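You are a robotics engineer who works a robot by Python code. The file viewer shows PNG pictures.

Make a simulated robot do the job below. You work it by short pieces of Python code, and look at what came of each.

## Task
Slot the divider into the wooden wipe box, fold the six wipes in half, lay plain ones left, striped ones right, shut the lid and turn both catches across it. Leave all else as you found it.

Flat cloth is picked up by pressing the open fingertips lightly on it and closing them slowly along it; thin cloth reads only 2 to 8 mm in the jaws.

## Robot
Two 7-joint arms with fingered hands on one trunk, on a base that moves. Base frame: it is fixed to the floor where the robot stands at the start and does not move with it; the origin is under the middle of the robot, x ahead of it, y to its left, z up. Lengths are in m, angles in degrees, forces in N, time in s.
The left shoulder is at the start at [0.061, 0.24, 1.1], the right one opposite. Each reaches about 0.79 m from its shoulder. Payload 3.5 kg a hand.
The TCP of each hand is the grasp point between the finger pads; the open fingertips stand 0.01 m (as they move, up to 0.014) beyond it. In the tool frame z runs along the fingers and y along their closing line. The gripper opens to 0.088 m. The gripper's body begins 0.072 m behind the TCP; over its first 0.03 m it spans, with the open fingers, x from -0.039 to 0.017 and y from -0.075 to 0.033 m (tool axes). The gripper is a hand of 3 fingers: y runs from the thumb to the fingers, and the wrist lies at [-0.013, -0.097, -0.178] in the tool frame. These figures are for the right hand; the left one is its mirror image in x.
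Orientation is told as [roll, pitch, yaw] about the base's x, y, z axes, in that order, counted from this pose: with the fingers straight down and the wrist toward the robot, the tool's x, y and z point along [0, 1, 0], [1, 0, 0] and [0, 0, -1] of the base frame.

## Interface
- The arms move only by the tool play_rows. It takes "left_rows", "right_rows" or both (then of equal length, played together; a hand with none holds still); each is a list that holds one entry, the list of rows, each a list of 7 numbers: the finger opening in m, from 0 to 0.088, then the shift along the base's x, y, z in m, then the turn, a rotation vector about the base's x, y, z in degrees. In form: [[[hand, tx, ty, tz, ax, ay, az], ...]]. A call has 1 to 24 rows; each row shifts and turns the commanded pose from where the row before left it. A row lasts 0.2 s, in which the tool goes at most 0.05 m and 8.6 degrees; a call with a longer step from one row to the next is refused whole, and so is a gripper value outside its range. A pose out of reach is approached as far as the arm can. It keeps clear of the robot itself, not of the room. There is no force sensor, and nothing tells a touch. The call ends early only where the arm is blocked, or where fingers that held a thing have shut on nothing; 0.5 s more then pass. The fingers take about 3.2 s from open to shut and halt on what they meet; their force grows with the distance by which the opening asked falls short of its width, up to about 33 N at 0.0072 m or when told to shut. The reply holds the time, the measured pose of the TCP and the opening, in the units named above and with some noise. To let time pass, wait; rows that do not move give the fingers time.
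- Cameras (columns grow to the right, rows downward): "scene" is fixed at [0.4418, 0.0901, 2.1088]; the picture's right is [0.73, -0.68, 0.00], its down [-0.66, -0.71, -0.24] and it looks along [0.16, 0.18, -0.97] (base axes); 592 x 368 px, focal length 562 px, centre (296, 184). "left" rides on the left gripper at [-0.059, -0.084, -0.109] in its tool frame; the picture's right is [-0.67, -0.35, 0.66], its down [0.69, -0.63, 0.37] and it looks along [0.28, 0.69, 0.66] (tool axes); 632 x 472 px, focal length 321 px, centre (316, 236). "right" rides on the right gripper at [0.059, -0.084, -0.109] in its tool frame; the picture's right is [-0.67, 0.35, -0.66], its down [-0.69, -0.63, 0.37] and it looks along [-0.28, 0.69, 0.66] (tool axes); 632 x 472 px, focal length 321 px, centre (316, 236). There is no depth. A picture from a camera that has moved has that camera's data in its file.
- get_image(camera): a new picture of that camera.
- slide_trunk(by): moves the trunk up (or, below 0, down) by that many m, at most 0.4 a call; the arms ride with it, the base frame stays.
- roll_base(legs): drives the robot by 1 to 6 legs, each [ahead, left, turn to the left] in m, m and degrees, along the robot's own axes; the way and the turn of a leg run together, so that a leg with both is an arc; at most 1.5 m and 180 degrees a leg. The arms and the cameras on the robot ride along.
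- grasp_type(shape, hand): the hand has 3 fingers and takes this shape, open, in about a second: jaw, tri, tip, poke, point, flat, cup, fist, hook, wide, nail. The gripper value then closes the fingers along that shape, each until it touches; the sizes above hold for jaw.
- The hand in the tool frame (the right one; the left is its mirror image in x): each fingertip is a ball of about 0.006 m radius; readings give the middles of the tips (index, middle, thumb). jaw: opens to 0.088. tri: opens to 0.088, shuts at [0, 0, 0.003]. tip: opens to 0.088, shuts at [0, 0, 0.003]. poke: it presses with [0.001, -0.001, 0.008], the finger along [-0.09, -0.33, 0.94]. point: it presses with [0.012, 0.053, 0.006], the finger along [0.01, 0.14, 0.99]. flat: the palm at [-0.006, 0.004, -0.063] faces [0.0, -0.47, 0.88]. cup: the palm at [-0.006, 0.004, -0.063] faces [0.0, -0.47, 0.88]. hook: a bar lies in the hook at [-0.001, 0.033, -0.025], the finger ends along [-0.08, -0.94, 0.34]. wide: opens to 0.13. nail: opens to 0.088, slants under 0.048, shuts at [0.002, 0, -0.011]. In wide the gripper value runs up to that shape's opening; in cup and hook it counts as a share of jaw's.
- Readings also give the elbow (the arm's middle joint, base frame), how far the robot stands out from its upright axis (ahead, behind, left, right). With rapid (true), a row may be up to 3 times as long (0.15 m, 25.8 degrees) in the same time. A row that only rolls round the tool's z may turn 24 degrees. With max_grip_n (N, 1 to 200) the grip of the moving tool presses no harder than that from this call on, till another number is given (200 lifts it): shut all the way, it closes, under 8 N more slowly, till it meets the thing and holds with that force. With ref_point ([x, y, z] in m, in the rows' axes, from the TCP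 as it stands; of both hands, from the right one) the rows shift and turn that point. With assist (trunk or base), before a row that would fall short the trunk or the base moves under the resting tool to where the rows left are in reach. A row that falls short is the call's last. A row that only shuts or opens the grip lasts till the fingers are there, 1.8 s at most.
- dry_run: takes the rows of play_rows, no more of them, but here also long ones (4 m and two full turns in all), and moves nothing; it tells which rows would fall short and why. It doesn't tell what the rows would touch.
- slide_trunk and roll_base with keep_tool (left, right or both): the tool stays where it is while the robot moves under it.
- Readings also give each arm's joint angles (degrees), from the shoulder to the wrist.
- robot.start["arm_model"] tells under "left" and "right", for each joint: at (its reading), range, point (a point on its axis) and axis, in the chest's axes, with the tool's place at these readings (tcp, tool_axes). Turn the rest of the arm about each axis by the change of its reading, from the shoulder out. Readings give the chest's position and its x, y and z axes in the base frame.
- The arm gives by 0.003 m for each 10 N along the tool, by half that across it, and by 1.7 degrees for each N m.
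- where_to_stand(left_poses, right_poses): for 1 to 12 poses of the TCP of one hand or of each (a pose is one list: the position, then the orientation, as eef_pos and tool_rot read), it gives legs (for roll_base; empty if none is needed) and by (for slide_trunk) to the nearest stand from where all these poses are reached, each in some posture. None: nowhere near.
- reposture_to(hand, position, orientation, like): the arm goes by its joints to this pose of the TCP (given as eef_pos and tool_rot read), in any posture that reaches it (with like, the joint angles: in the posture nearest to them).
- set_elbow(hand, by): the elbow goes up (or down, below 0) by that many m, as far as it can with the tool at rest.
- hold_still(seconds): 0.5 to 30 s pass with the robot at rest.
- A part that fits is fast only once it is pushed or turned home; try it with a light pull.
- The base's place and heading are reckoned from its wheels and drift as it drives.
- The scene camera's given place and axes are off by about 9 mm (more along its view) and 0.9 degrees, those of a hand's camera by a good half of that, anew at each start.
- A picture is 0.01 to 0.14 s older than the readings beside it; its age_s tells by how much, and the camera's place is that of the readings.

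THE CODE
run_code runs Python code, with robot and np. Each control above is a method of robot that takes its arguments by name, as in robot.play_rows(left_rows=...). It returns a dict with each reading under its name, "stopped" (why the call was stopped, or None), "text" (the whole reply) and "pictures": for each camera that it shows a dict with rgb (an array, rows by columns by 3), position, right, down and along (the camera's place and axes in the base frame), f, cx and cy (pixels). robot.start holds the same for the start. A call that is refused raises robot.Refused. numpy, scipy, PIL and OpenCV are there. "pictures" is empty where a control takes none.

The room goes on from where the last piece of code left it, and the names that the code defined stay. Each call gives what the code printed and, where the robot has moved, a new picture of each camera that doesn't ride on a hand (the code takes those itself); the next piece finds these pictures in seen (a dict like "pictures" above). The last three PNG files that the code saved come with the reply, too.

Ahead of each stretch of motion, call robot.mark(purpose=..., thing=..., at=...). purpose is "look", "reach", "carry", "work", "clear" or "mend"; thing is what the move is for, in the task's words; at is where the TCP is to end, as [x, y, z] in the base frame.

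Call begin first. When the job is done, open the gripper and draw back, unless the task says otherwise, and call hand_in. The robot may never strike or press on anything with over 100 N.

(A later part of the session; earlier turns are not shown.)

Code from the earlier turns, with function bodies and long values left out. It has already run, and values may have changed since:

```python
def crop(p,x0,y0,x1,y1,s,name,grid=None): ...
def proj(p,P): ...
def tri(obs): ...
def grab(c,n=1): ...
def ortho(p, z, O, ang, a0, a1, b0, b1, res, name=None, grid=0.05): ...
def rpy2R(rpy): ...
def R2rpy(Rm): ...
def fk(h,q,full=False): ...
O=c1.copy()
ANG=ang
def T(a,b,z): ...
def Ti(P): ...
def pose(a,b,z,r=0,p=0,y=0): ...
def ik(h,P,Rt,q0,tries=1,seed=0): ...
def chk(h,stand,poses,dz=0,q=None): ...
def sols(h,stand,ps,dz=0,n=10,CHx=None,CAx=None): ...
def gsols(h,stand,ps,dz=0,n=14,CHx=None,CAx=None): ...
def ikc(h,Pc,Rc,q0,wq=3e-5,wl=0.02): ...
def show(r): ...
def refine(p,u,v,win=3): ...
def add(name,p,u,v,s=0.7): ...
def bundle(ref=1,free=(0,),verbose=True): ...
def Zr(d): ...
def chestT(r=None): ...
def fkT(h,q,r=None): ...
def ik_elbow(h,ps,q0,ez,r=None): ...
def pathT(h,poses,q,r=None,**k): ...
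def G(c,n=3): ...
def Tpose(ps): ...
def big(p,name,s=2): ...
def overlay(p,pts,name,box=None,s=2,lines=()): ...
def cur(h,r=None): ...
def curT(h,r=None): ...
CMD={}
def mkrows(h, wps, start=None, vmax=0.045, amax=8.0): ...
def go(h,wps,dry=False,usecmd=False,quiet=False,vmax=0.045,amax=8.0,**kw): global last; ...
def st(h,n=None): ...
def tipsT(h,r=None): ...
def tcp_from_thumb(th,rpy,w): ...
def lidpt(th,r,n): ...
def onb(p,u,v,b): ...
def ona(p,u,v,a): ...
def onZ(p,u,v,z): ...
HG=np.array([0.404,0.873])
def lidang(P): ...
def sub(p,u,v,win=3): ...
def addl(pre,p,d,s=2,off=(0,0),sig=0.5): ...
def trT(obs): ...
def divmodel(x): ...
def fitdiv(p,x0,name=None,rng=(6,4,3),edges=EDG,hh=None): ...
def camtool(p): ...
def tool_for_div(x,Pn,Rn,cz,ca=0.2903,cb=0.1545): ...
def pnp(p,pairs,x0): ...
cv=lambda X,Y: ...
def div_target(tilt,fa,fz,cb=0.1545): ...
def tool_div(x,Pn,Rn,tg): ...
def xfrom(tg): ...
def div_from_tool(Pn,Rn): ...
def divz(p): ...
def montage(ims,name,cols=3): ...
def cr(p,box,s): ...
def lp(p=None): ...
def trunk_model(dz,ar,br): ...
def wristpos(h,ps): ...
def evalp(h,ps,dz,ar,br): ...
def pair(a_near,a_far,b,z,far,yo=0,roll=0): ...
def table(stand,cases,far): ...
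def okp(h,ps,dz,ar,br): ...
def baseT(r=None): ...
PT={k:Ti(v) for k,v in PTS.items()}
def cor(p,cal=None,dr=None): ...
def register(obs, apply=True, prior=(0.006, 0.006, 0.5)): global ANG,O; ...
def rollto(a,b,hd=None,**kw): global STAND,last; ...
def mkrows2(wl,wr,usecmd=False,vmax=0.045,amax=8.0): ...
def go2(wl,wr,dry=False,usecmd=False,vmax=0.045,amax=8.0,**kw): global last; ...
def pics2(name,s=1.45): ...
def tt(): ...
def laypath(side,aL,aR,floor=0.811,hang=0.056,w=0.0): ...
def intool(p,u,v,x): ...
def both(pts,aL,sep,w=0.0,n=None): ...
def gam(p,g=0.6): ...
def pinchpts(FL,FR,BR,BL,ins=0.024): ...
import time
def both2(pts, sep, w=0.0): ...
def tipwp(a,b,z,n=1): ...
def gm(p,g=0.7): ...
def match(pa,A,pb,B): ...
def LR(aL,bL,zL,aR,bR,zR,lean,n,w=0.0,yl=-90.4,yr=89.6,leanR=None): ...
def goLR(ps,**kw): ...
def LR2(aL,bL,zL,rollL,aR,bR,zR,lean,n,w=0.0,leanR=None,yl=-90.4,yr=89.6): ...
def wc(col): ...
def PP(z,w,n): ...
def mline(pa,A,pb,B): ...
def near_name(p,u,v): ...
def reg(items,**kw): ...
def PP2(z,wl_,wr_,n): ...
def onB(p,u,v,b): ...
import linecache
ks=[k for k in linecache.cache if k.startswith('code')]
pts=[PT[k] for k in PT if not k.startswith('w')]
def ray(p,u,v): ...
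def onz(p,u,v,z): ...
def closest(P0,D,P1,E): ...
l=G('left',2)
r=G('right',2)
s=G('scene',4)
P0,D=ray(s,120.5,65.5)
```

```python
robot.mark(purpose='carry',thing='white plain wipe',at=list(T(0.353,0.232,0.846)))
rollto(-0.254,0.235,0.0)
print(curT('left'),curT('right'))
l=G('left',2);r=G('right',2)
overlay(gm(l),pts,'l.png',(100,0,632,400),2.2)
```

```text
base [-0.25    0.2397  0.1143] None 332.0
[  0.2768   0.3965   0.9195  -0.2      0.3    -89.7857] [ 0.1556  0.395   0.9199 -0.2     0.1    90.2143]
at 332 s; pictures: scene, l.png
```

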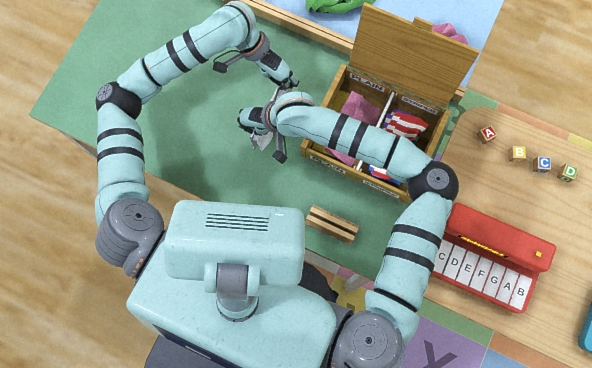

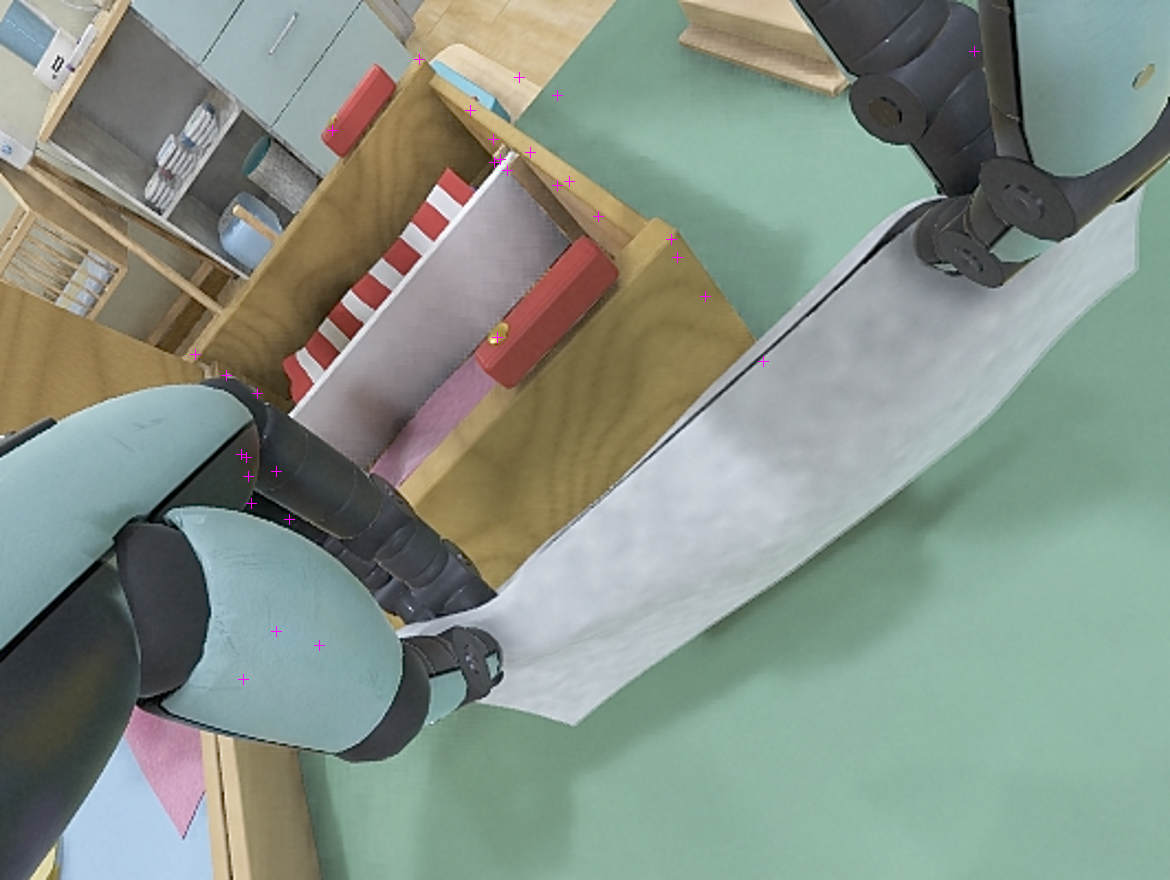

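```python
ob=0.005
psA=[LR2(0.305,0.365+ob,0.955,1,0.184,0.365,0.958,0,2),LR2(0.337,0.31+ob,0.972,2,0.216,0.31,0.974,0,2),LR2(0.352,0.22+ob,0.962,5,0.231,0.22,0.963,0,2),LR2(0.352,0.145+ob,0.945,8,0.231,0.145,0.945,0,2),LR2(0.352,0.122+ob,0.928,9,0.231,0.122,0.930,0,2),
     LR2(0.352,0.127+ob,0.908,9,0.231,0.127,0.910,0,2),LR2(0.352,0.15+ob,0.893,8,0.231,0.15,0.895,2,2),LR2(0.352,0.172+ob,0.882,6,0.231,0.172,0.883,5,2)]
psB=[LR2(0.352,0.188+ob,0.866,5,0.231,0.188,0.866,8,2,leanR=6),LR2(0.352,0.205+ob,0.854,4,0.231,0.205,0.854,10,2,leanR=7),LR2(0.352,0.224+ob,0.847,3,0.231,0.225,0.847,12,2,leanR=8)]
if goLR(psA+psB,dry=True):
    goLR(psA)
    l=G('left',2);r=G('right',2)
    overlay(gm(l),pts,'l.png',(200,0,632,472),2);overlay(gm(r),pts,'r.png',(100,100,532,472),2.4)
```

```text
23 ['every row is in reach']
left rows 17 t 336.7 stop None pose [  0.3516   0.1752   0.8817   6.1     -5.     -90.5857] w 0.01 q [78.2, 17.4, -41.9, 57.5, 105.2, -80.4, -28.3] elbow [0.12  0.467 1.017] chest z 1.1103
right rows 17 t 336.7 stop None pose [ 0.2314  0.1706  0.8827 -0.1     5.     89.7143] w 0.003 q [80.8, 53.7, -67.8, 102.4, 117.4, -69.0, -9.8] elbow [ 0.093 -0.158  1.086] chest z 1.1103
at 337 s; pictures: scene, l.png, r.png
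```

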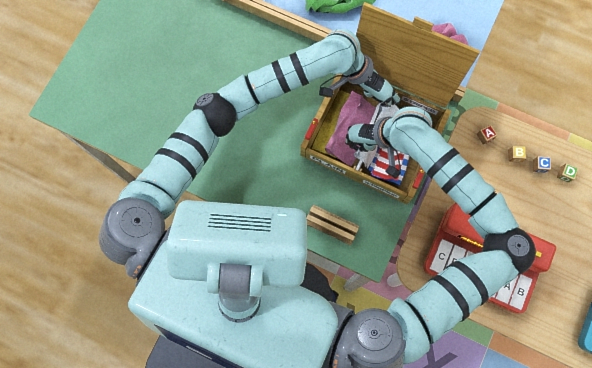

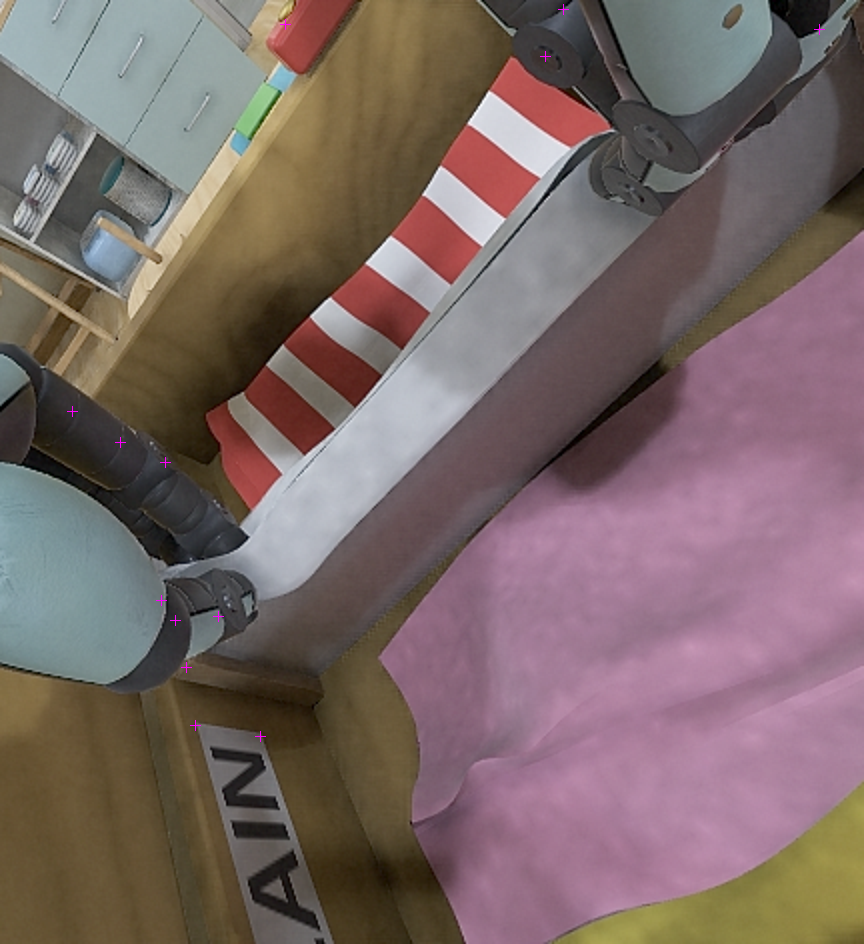

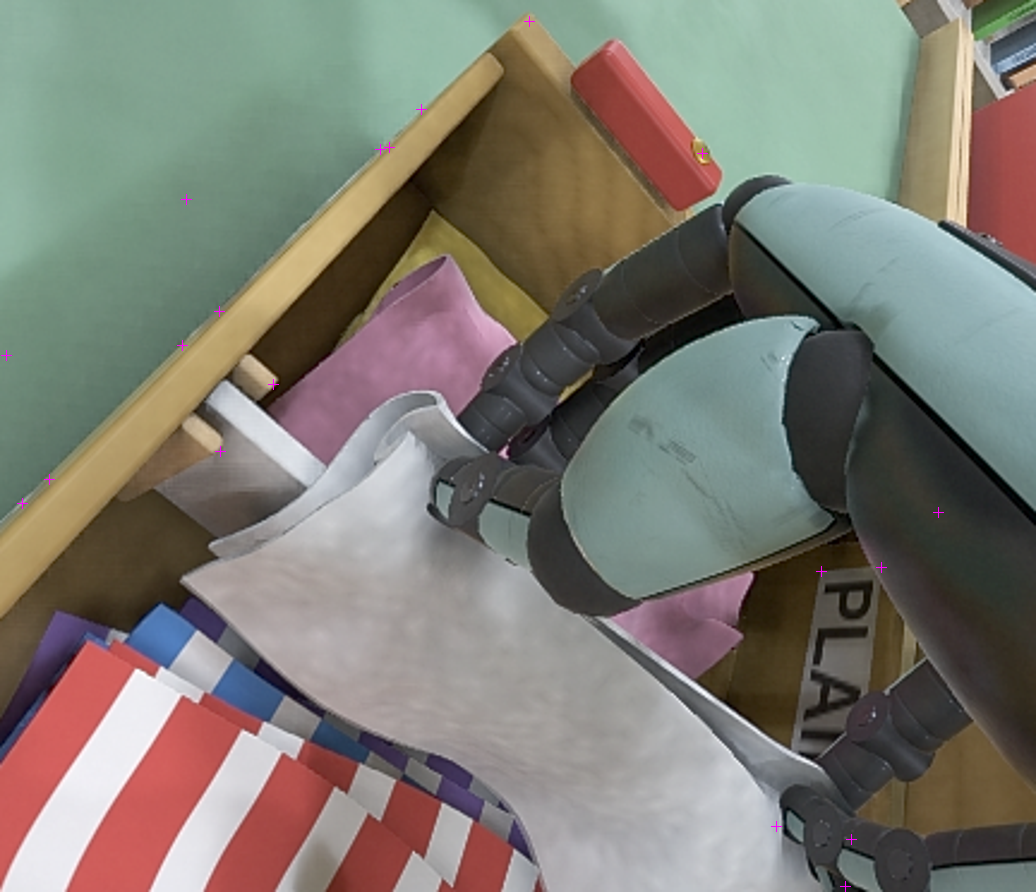

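```python
goLR(psB,usecmd=True)
l=G('left',3);r=G('right',3);s=G('scene',4)
montage([cr(gm(l,0.7),(200,0,632,472),1.8),cr(gm(r,0.6),(100,0,532,472),1.8)],'now.png',2)
montage([ortho(cor(gm(p)),0.825,O,ANG,0.17,0.42,0.14,0.30,0.0003) for p in (s,l,r)],'s.png',3)
```

```text
left rows 6 t 339.0 stop None pose [  0.3516   0.2287   0.8467   3.2    -12.     -90.6857] w 0.01 q [69.4, 21.8, -36.0, 58.4, 112.0, -81.3, -38.3] elbow [0.105 0.506 0.982] chest z 1.1103
right rows 6 t 339.0 stop None pose [ 0.2315  0.2237  0.8464  0.      7.9    89.6143] w 0.003 q [82.3, 42.6, -72.2, 96.0, 109.9, -68.0, -4.3] elbow [ 0.116 -0.107  1.068] chest z 1.1103
at 339 s; pictures: scene, now.png, s.png
```

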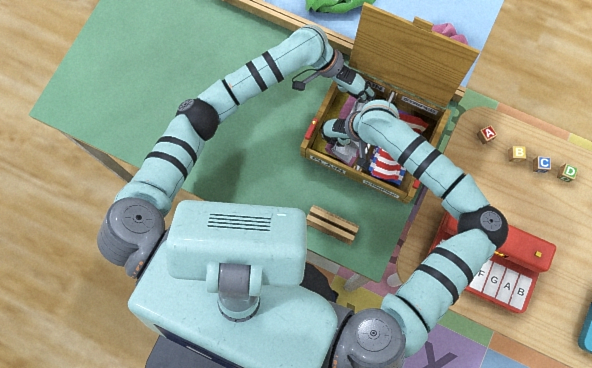

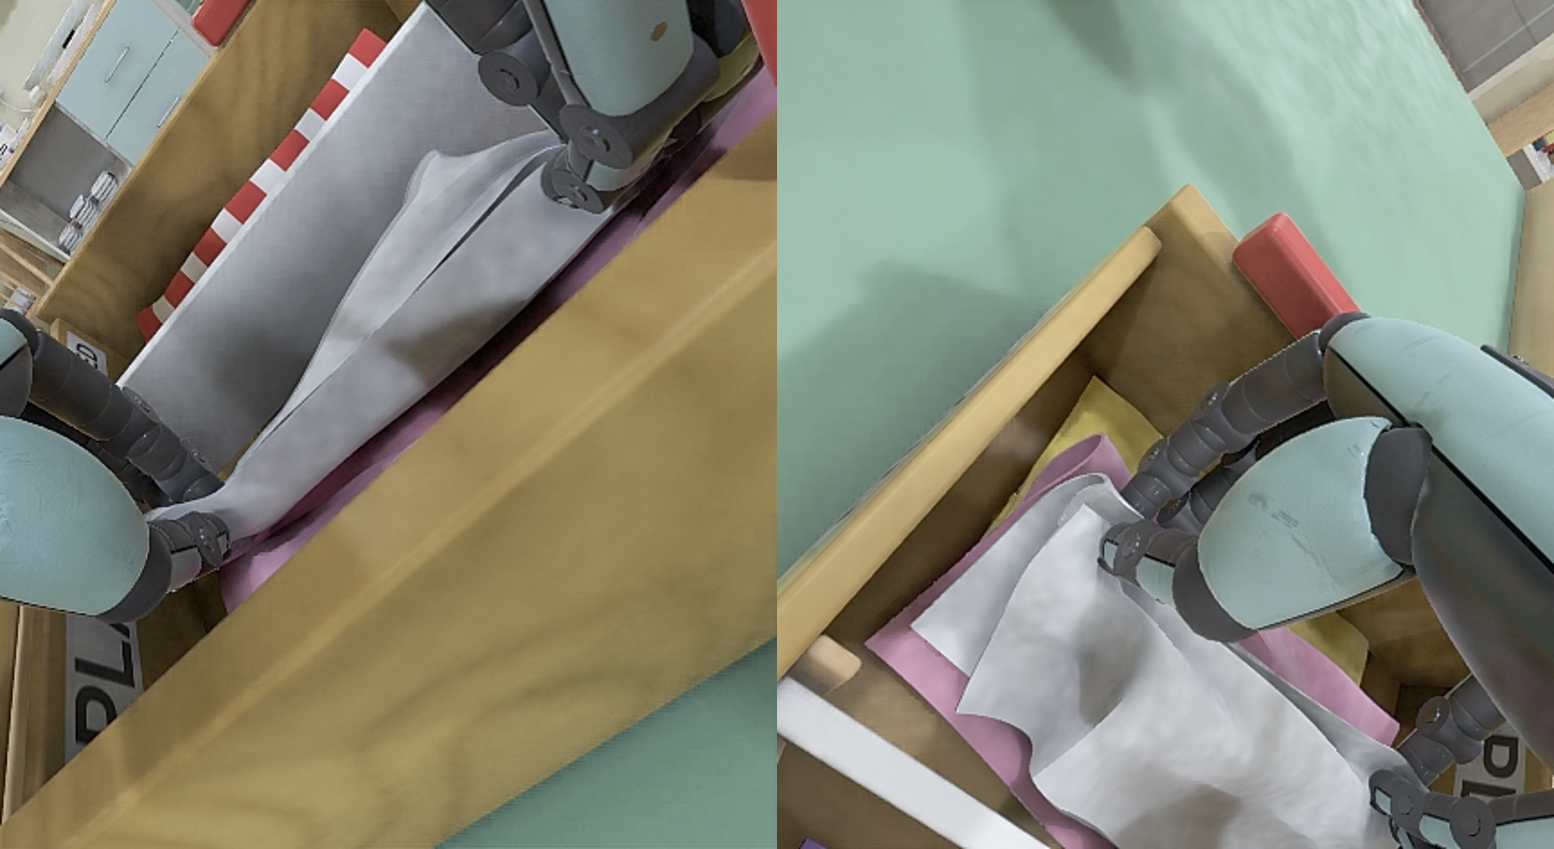

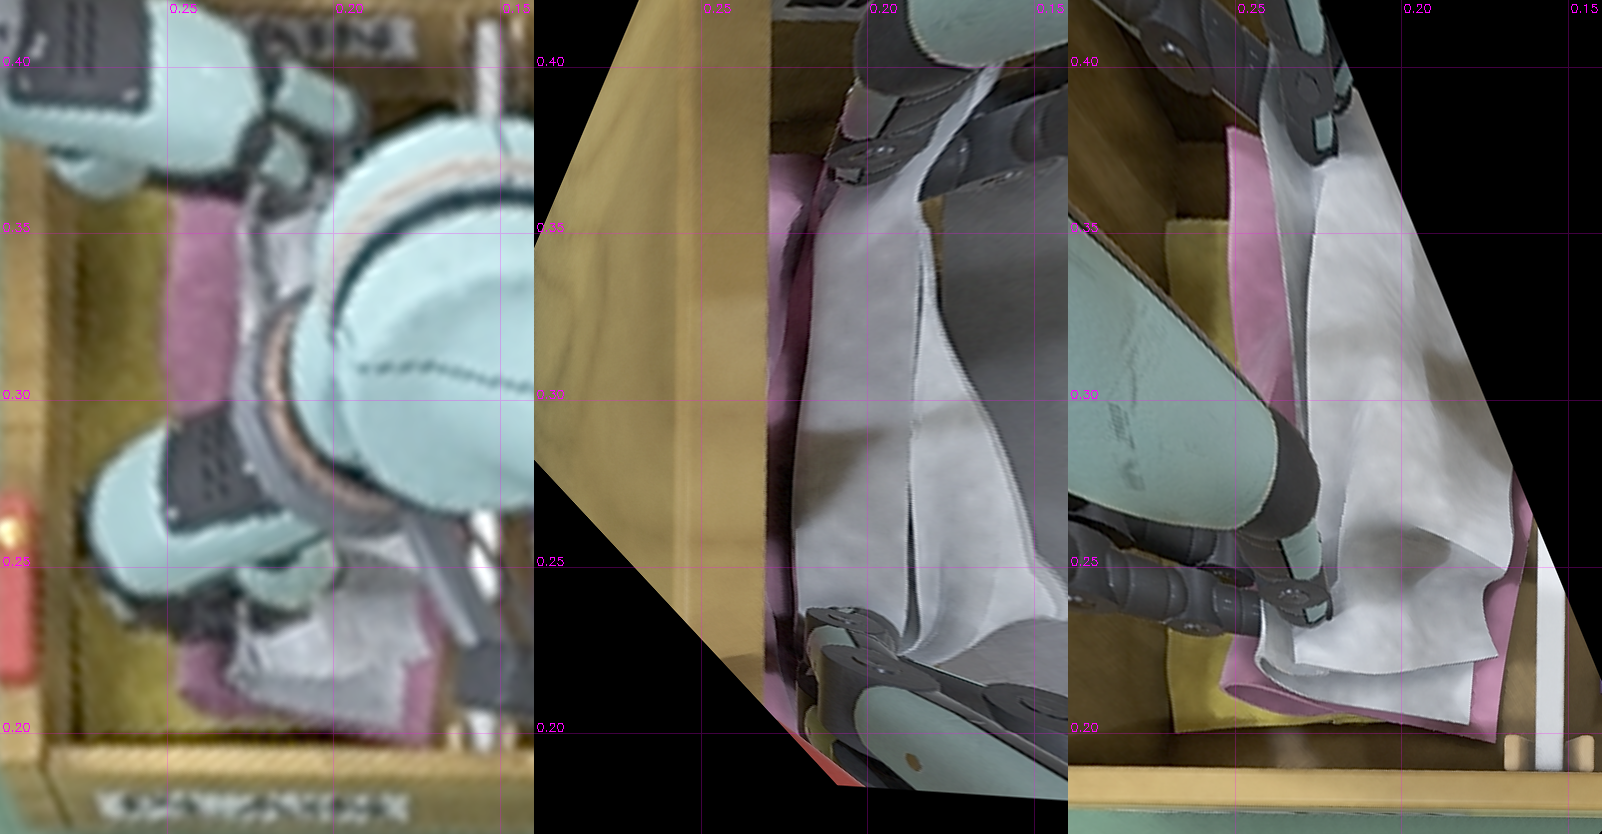

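```python
robot.mark(purpose='clear',thing='white plain wipe',at=list(T(0.345,0.205,0.897)))
goLR([LR2(0.352,0.231,0.846,3,0.231,0.227,0.846,12,3,0.02,leanR=6),LR2(0.352,0.228,0.876,3,0.231,0.225,0.876,9,2,0.02,leanR=3),LR2(0.345,0.21,0.90,3,0.230,0.21,0.90,0,2,0.02,leanR=0)],usecmd=True)
l=G('left',3);r=G('right',3);s=G('scene',4)
montage([cr(gm(l,0.7),(200,0,632,472),1.8),cr(gm(r,0.6),(100,0,532,472),1.8)],'now.png',2)
montage([ortho(cor(gm(p)),0.83,O,ANG,0.17,0.42,0.14,0.30,0.0003) for p in (s,l,r)],'s.png',3)
```

```text
left rows 7 t 341.7 stop None pose [  0.3439   0.2095   0.8997   3.1     -0.1    -90.2857] w 0.0208 q [79.7, 22.0, -42.9, 61.3, 110.1, -88.9, -21.0] elbow [0.125 0.488 1.031] chest z 1.1103
right rows 7 t 341.7 stop None pose [ 0.2295  0.2104  0.8996 -0.2     0.1    89.7143] w 0.0197 q [81.3, 49.7, -65.6, 101.5, 116.3, -66.4, -8.1] elbow [ 0.103 -0.14   1.081] chest z 1.1103
at 342 s; pictures: scene, now.png, s.png
```

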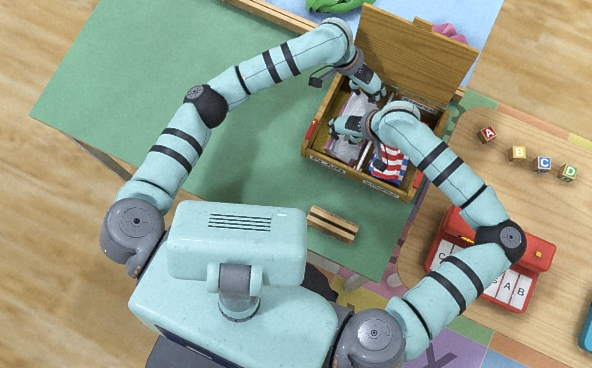

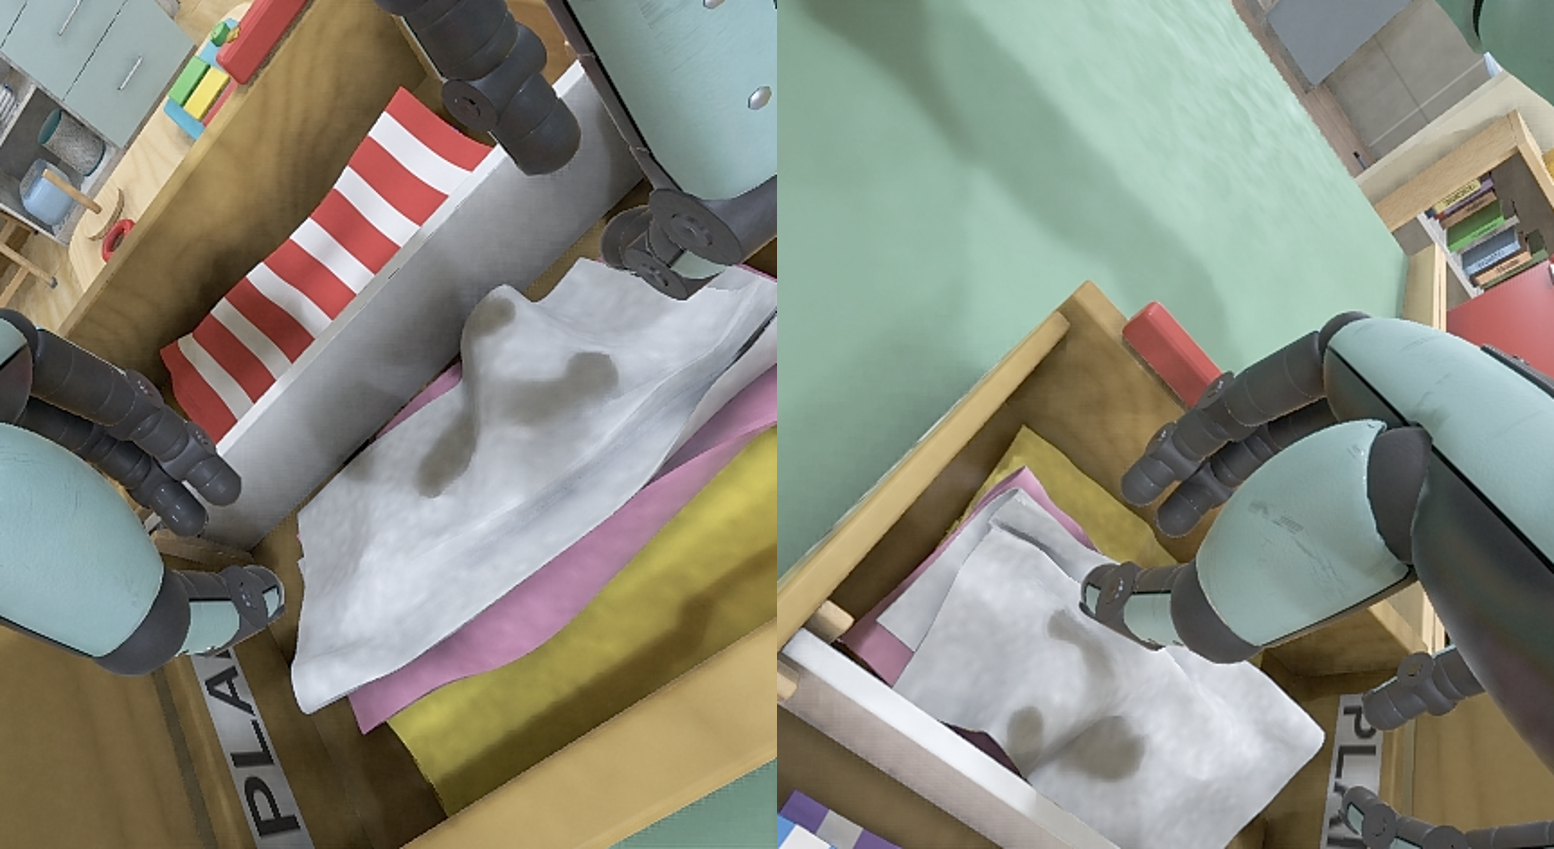

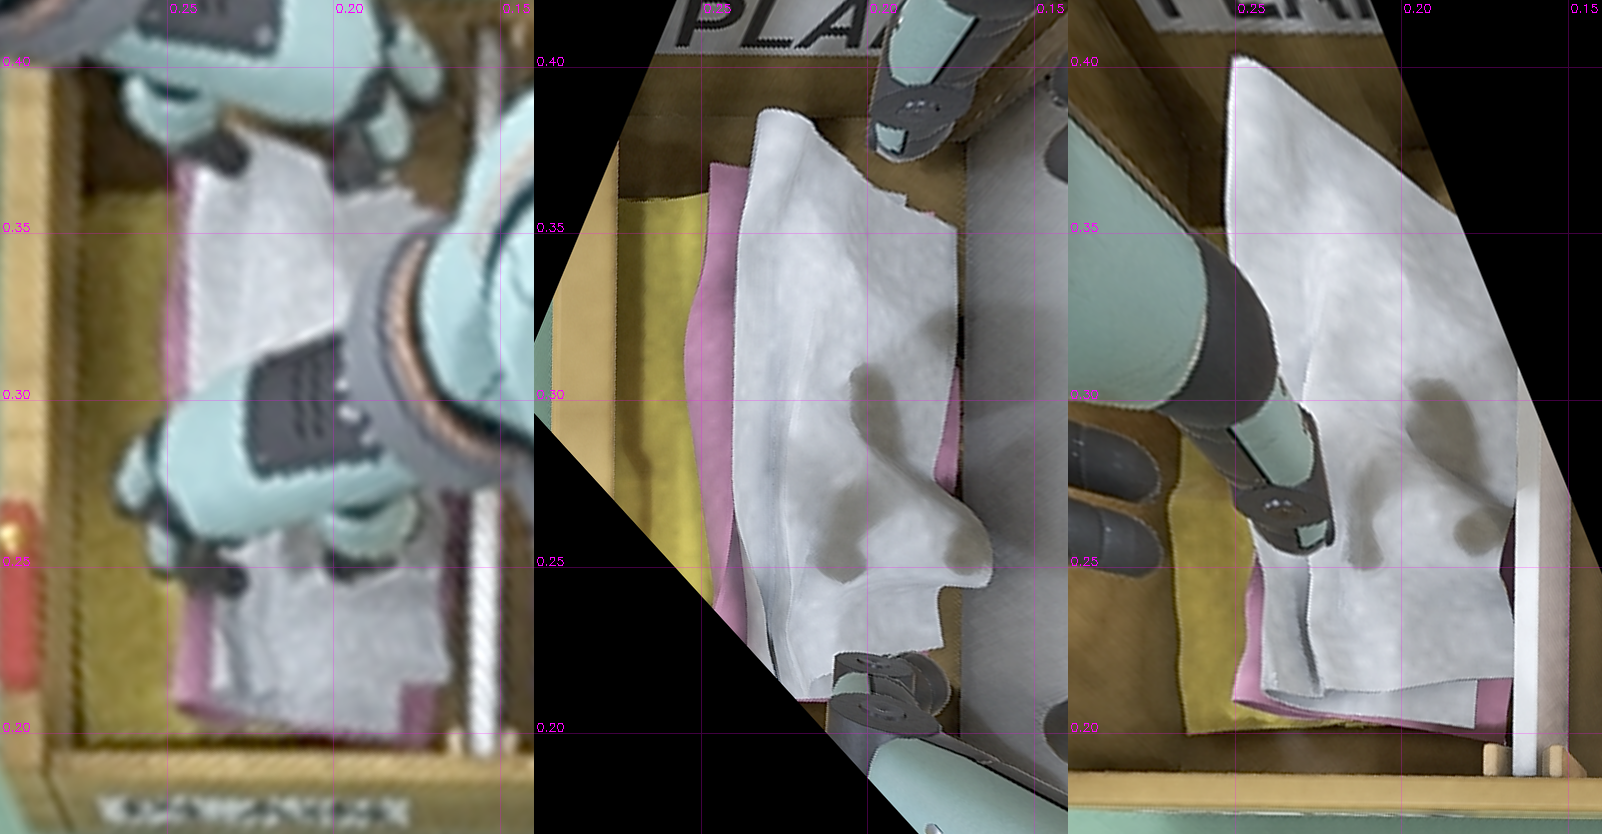

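```python
ps=[LR2(0.356,0.205,0.878,2,0.252,0.197,0.878,0,2,0.0,leanR=8),LR2(0.356,0.203,0.855,2,0.254,0.193,0.852,0,2,0.0,leanR=11),LR2(0.354,0.210,0.845,2,0.250,0.192,0.840,0,2,0.0,leanR=11),LR2(0.352,0.219,0.835,2,0.234,0.192,0.837,0,2,0.0,leanR=11),
    LR2(0.352,0.219,0.835,2,0.232,0.204,0.852,0,2,0.0,leanR=5),LR2(0.352,0.219,0.835,2,0.231,0.220,0.834,0,2,0.0,leanR=0),
    LR2(0.350,0.218,0.866,2,0.230,0.220,0.866,0,2,0.0,leanR=0),LR2(0.343,0.222,0.912,0,0.229,0.220,0.912,0,2,0.0)]
ok=goLR(ps,dry=True)
print(closest(*ray(l,200+500/1.8,287/1.8),*ray(r,100+(1020-777)/1.8,750/1.8)),closest(*ray(l,200+303/1.8,712/1.8),*ray(r,100+(1322-777)/1.8,735/1.8)))
```

```text
16 ['every row is in reach']
(array([0.2509, 0.1706, 0.8431]), np.float64(0.00764614270326714)) (array([0.3769, 0.2368, 0.8479]), np.float64(0.0014225768050638628))
at 342 s; pictures: scene
```

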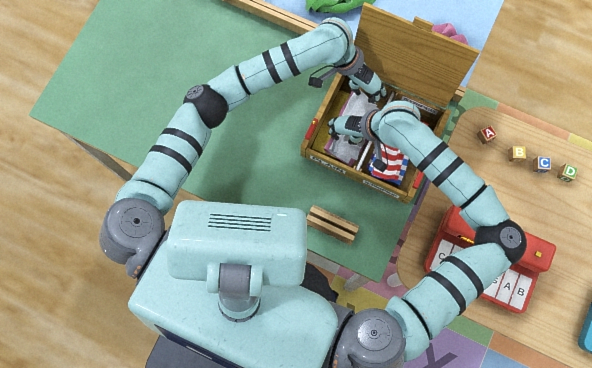

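```python
ps=[LR2(0.356,0.205,0.878,2,0.252,0.197,0.878,0,2,0.0,leanR=8),LR2(0.356,0.203,0.855,2,0.254,0.192,0.85,0,2,0.0,leanR=11),LR2(0.354,0.210,0.845,2,0.251,0.191,0.837,0,2,0.0,leanR=11),LR2(0.352,0.219,0.835,2,0.235,0.191,0.834,0,2,0.0,leanR=11),
    LR2(0.352,0.219,0.835,2,0.232,0.204,0.852,0,2,0.0,leanR=5),LR2(0.352,0.219,0.835,2,0.231,0.220,0.834,0,2,0.0,leanR=0),
    LR2(0.350,0.218,0.866,2,0.230,0.220,0.866,0,2,0.0,leanR=0),LR2(0.343,0.222,0.912,0,0.229,0.220,0.912,0,2,0.0)]
robot.mark(purpose='work',thing='white plain wipe: smooth the fold',at=list(T(0.352,0.219,0.835)))
goLR(ps,usecmd=True)
l=G('left',3);r=G('right',3);s=G('scene',4)
montage([cr(gm(l,0.7),(200,0,632,472),1.8),cr(gm(r,0.6),(100,0,532,472),1.8)],'now.png',2)
montage([ortho(cor(gm(p)),0.83,O,ANG,0.17,0.42,0.14,0.30,0.0003) for p in (s,l,r)],'s.png',3)
```

```text
left rows 16 t 345.5 stop None pose [  0.3429   0.2219   0.9121   0.       0.2    -90.2857] w 0.0 q [81.6, 23.5, -43.4, 59.5, 115.6, -92.5, -19.6] elbow [0.128 0.492 1.043] chest z 1.1102
right rows 16 t 345.5 stop None pose [ 0.2282  0.2201  0.911   0.2     0.1    89.7143] w 0.0 q [83.7, 48.9, -66.3, 101.2, 117.5, -66.7, -6.4] elbow [ 0.108 -0.133  1.09 ] chest z 1.1102
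at 346 s; pictures: scene, now.png, s.png
```

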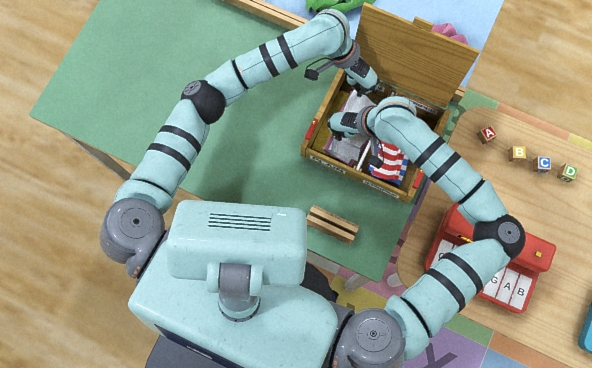

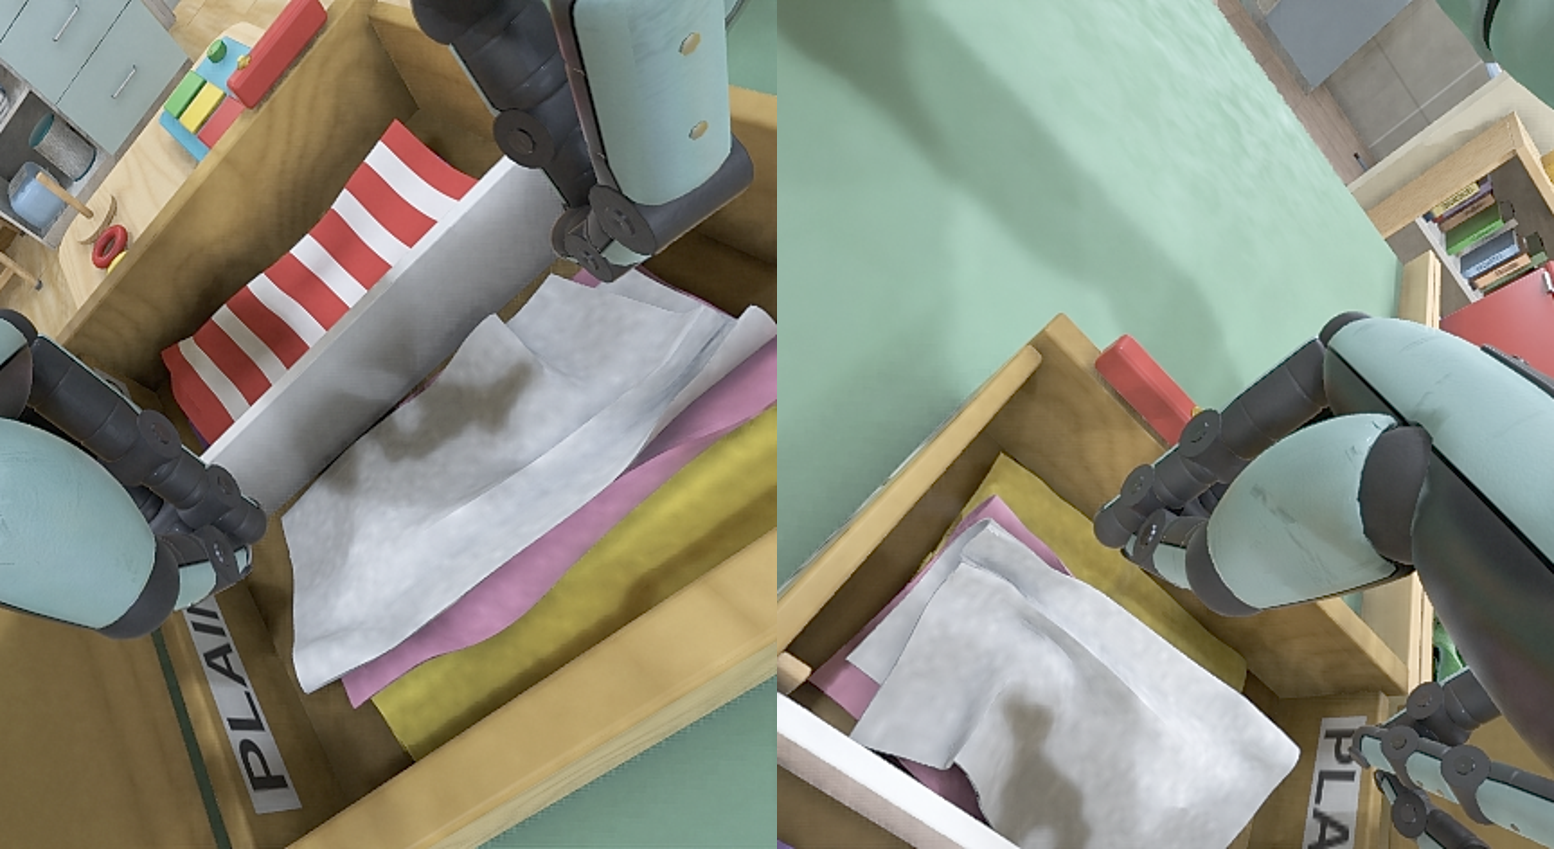

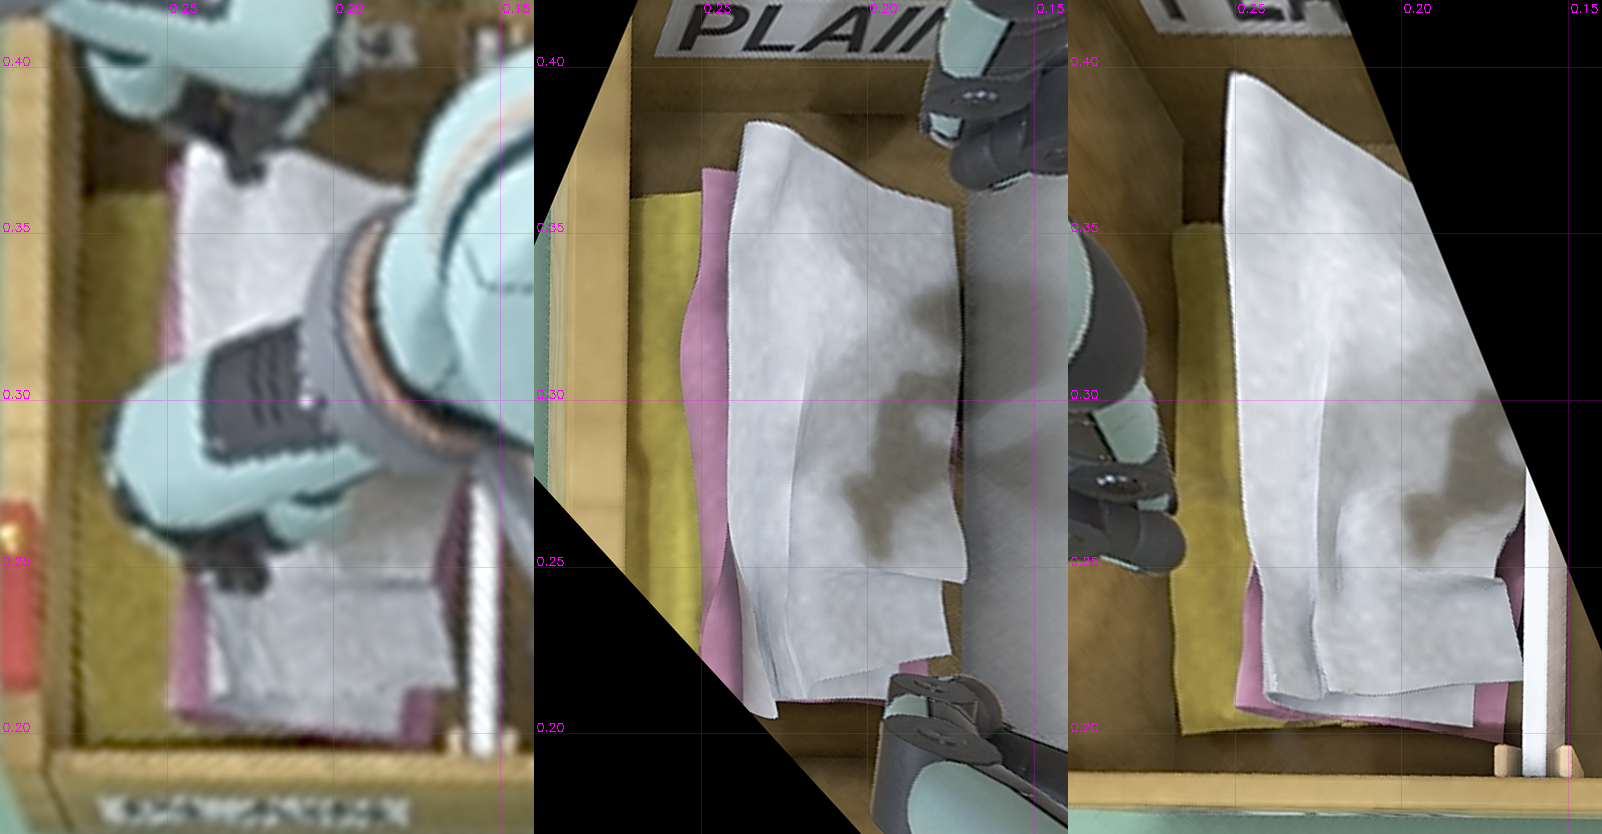

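```python
import ast
def restore(name):
    for k in ks:
        src=''.join(linecache.cache[k][2])
        try: tr_=ast.parse(src)
        except: continue
        for nd in tr_.body:
            if isinstance(nd,ast.FunctionDef) and nd.name==name and int(k[4:])<165:
                seg=ast.get_source_segment(src,nd);found=seg
    print(found);exec(found,globals())
restore('ray');restore('onz')
def rayT(p,u,v):
    q=cor(p);d=q['along']+q['right']*(u-q['cx'])/q['f']+q['down']*(v-q['cy'])/q['f']
    P0=Ti(q['position']);D=Ti(q['position']+d)-P0;return P0,D/np.linalg.norm(D)
print(robot.start['arm_model']['right'])
```

```text
{'at': [129.2, 35.34, -78.02, 129.07, -132.86, 112.57, -94.71], 'range': [[-66.0, 170.0], [-23.0, 147.0], [-147.0, 147.0], [2.0, 144.0], [-164.0, 164.0], [-164.0, 164.0], [-172.0, 172.0]], 'point': [[0.0372, -0.1749, 0.0005], [0.0526, -0.2327, 0.0315], [0.119, -0.2436, 0.0918], [0.2769, -0.2405, 0.2344], [0.2603, -0.1476, 0.2166], [0.1861, 0.017, 0.1446], [0.2272, 0.0171, 0.1081]], 'axis': [[-0.0004, -0.9558, 0.2939], [0.6339, -0.2276, -0.7392], [0.7348, -0.121, 0.6674], [-0.6702, 0.0221, 0.7419], [-0.382, 0.8468, -0.3703], [-0.2002, 0.0731, -0.977], [0.747, 0.0018, -0.6649]], 'slides': [False, False, False, False, False, False, False], 'tcp': [0.316, 0.03, -0.0107], 'tool_axes': [[-0.0006, 1.0, 0.0021], [0.9805, 0.0001, 0.1964], [0.1964, 0.0022, -0.9805]]}
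at 346 s; pictures: none, as the robot has not moved
```

```python
robot.mark(purpose='clear',thing='white plain wipe',at=list(T(0.228,0.22,1.0)))
last=robot.slide_trunk(by=0.09);CMD.clear();st('left');st('right')
l=G('left',3);r=G('right',3)
pts=[PT[k] for k in PT if not k.startswith('w')]
overlay(gm(l),pts,'l.png',(100,0,632,472),2);overlay(gm(r),pts,'r.png',(0,150,532,472),2.2)
```

```text
left rows None t 347.2 stop None pose [  0.3439   0.221    0.9996  -0.1      0.1    -90.5857] w 0.0 q [78.4, 11.1, -28.2, 39.5, 105.5, -99.7, -29.4] elbow [0.095 0.44  1.145] chest z 1.2044
right rows None t 347.2 stop None pose [ 0.2297  0.2205  1.0002 -0.1    -0.1    89.7143] w 0.0 q [73.5, 41.4, -59.6, 91.6, 117.5, -74.3, -10.3] elbow [ 0.078 -0.115  1.158] chest z 1.2044
at 347 s; pictures: scene, l.png, r.png
```

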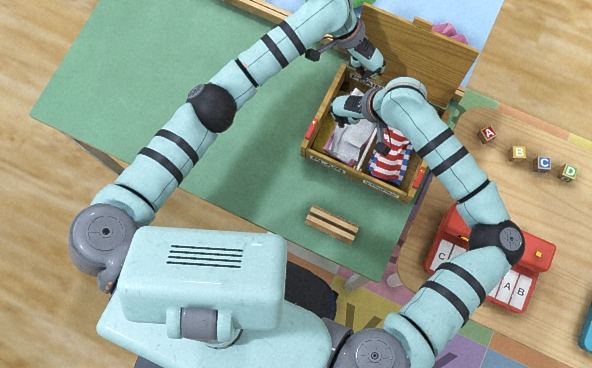

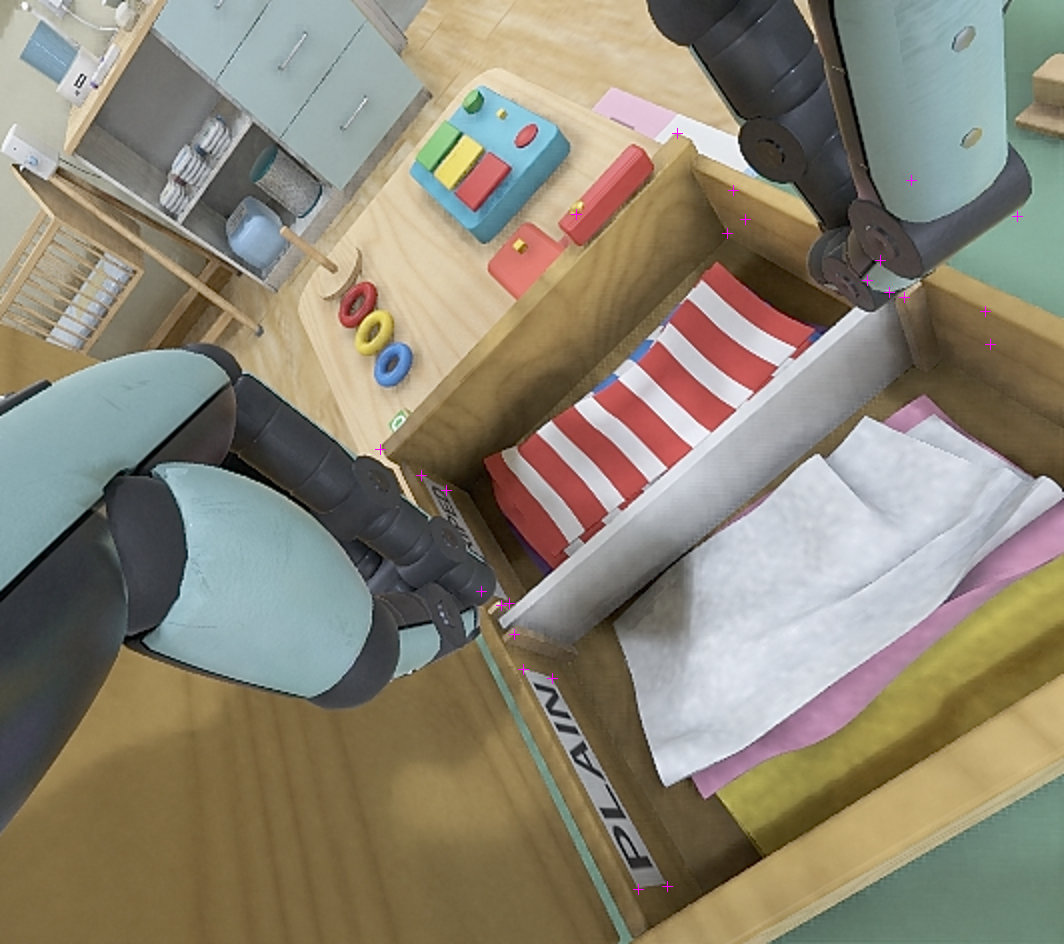

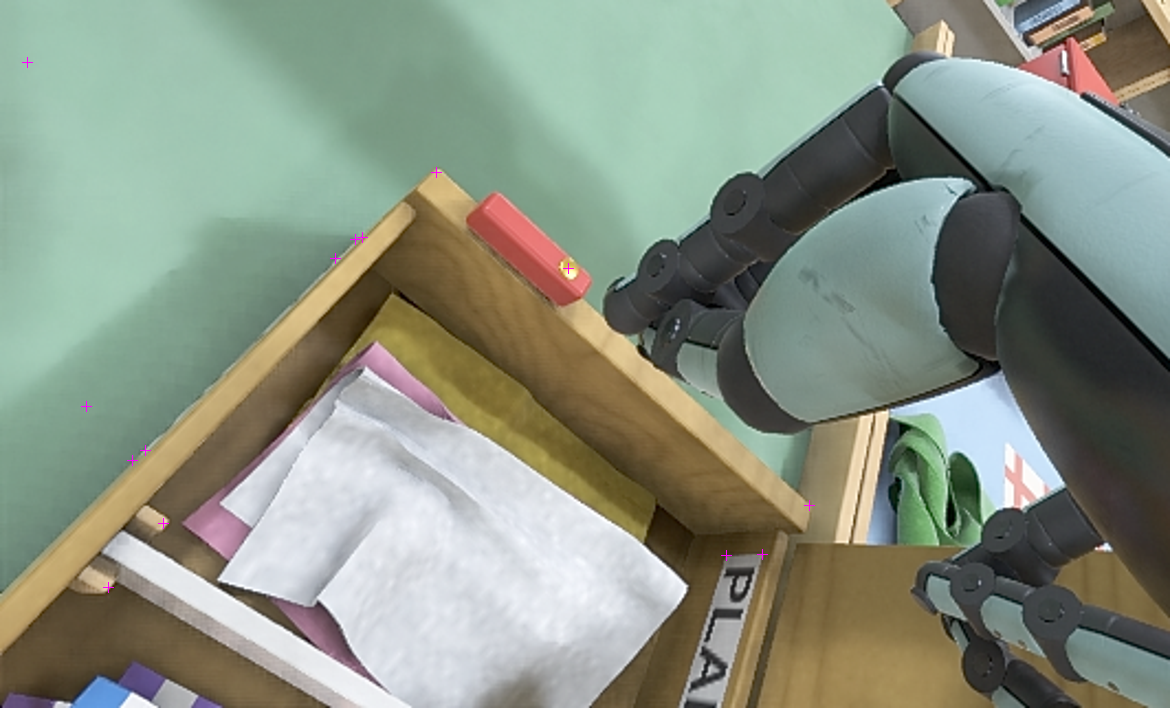

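```python
print('top near',trT([(l,100+866/2,417/2),(r,219/2.2,150+580/2.2)]))
print('bot near',trT([(l,100+935/2,414/2),(r,220/2.2,150+503/2.2)]))
print('pink near',trT([(l,100+925/2,395/2),(r,183/2.2,150+525/2.2)]))
print('far fold',trT([(l,100+668/2,785/2),(r,687/2.2,150+585/2.2)]))
BY=-0.4
def tcp_from_fing(f,rpy,w): return np.array(f)-rpy2R(rpy)@np.array([0,(w/2+0.0063),0.0025])
close=[]
for th,rf,w,p in [(94,0.231,0.034,-34),(87,0.229,0.032,-35),(79,0.227,0.030,-37),(70,0.224,0.028,-39),(61,0.222,0.028,-41),(52,0.220,0.028,-42),(43,0.218,0.028,-43),(34,0.216,0.028,-43),(25,0.215,0.028,-43),(17,0.213,0.028,-42),(10,0.212,0.028,-41),(5,0.211,0.032,-40),(1.5,0.210,0.032,-40)]:
    o=(0,p,BY);P=tcp_from_fing(lidpt(th,rf,0.0115),o,w);close.append((*P,*o,w))
    thb=P+rpy2R(o)@[0,-(w/2+0.0063),0.0025];t=np.radians(th);d=thb[[0,2]]-HG
    print(th,np.round(P,3),'thumb',np.round(thb,3),'r,n',round(d@[-np.cos(t),np.sin(t)],3),round(d@[np.sin(t),np.cos(t)],3))
wl=[(0.325,0.30,1.0,0,0,-90.4,0.01,3),(0.27,0.365,0.99,0,0,-90.4,0.025,4),(0.215,0.385,0.975,0,0,-90.4,0.03,4),(0.215,0.385,0.975,0,0,-90.4,0.03,2)]
wr=[(0.245,0.19,1.04,0,-5,66,0.02,3),(0.31,0.165,1.10,0,-16,32,0.04,4),(0.395,0.1545,1.137,0,-28,BY,0.05,4),(0.436,0.1545,1.130,0,-33,BY,0.05,2)]
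go2(wl,wr,dry=True)
go('right',wr+[(0.443,0.1545,1.103,0,-33,BY,0.04,2)]+close,dry=True,vmax=0.2,amax=40)
```

```text
top near (array([0.2205, 0.1646, 0.8154]), array([0.2, 0.2]))
bot near (array([0.2048, 0.1821, 0.8151]), array([0.3, 0.2]))
pink near (array([0.2003, 0.1723, 0.8131]), array([0.7, 0.7]))
far fold (array([0.375 , 0.2412, 0.8475]), array([1.2, 0.9]))
94 [0.411 0.155 1.092] thumb [0.393 0.155 1.077] r,n 0.202 -0.025
87 [0.384 0.155 1.092] thumb [0.367 0.155 1.077] r,n 0.205 -0.026
79 [0.353 0.155 1.087] thumb [0.338 0.155 1.072] r,n 0.208 -0.027
70 [0.321 0.155 1.077] thumb [0.307 0.155 1.062] r,n 0.211 -0.027
61 [0.289 0.155 1.061] thumb [0.276 0.155 1.046] r,n 0.214 -0.028
52 [0.261 0.155 1.042] thumb [0.247 0.155 1.026] r,n 0.217 -0.029
43 [0.236 0.155 1.018] thumb [0.223 0.155 1.002] r,n 0.221 -0.029
34 [0.215 0.155 0.991] thumb [0.202 0.155 0.976] r,n 0.225 -0.028
25 [0.197 0.155 0.962] thumb [0.184 0.155 0.947] r,n 0.23 -0.026
17 [0.187 0.155 0.935] thumb [0.173 0.155 0.919] r,n 0.234 -0.023
10 [0.18  0.155 0.91 ] thumb [0.167 0.155 0.895] r,n 0.238 -0.02
5 [0.176 0.155 0.89 ] thumb [0.161 0.155 0.874] r,n 0.243 -0.02
1.5 [0.176 0.155 0.878] thumb [0.16  0.155 0.861] r,n 0.243 -0.018
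16 ['every row is in reach']
Traceback (most recent call last):
  File "code201", line 15, in <module>
    go('right',wr+[(0.443,0.1545,1.103,0,-33,BY,0.04,2)]+close,dry=True,vmax=0.2,amax=40)
    ~~^^^^^^^^^^^^^^^^^^^^^^^^^^^^^^^^^^^^^^^^^^^^^^^^^^^^^^^^^^^^^^^^^^^^^^^^^^^^^^^^^^^
  File "code17", line 26, in go
    d=robot.dry_run(**{h+'_rows':[rows]});print(len(rows),d['text']);return d
Refused: the rows must be a list of 1 to 24 entries
at 347 s; pictures: scene
```

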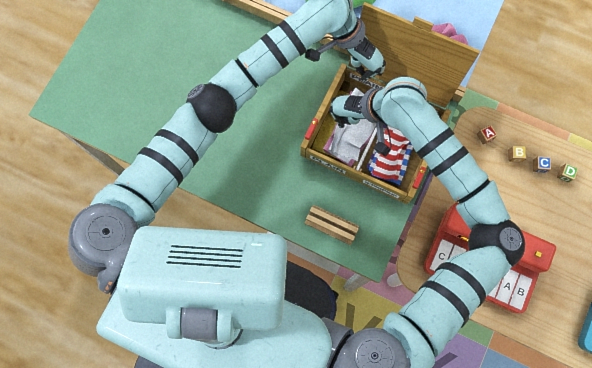

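```python
crop(gm(r,0.8),70,290,230,450,6,'r.png',20);crop(gm(l,0.8),490,180,632,300,7,'l.png',20)
match(r,[(x/2.2,150+y/2.2) for x,y in [(240,545),(262,510),(300,455),(337,403)]],l,[(100+x/2,y/2) for x,y in [(866,417),(920,438),(970,458),(1000,472)]])
```

```text
(109.09090909090908, 397.72727272727275) [0.2186 0.1749 0.8172] [0. 0.]
(119.09090909090908, 381.8181818181818) [0.2167 0.1858 0.8194] [0.1 0.1]
(136.36363636363635, 356.8181818181818) [0.2142 0.2046 0.824 ] [0.1 0.1]
(153.18181818181816, 333.18181818181813) [0.213  0.221  0.8342] [2.6 4. ]
at 347 s; pictures: r.png, l.png
```

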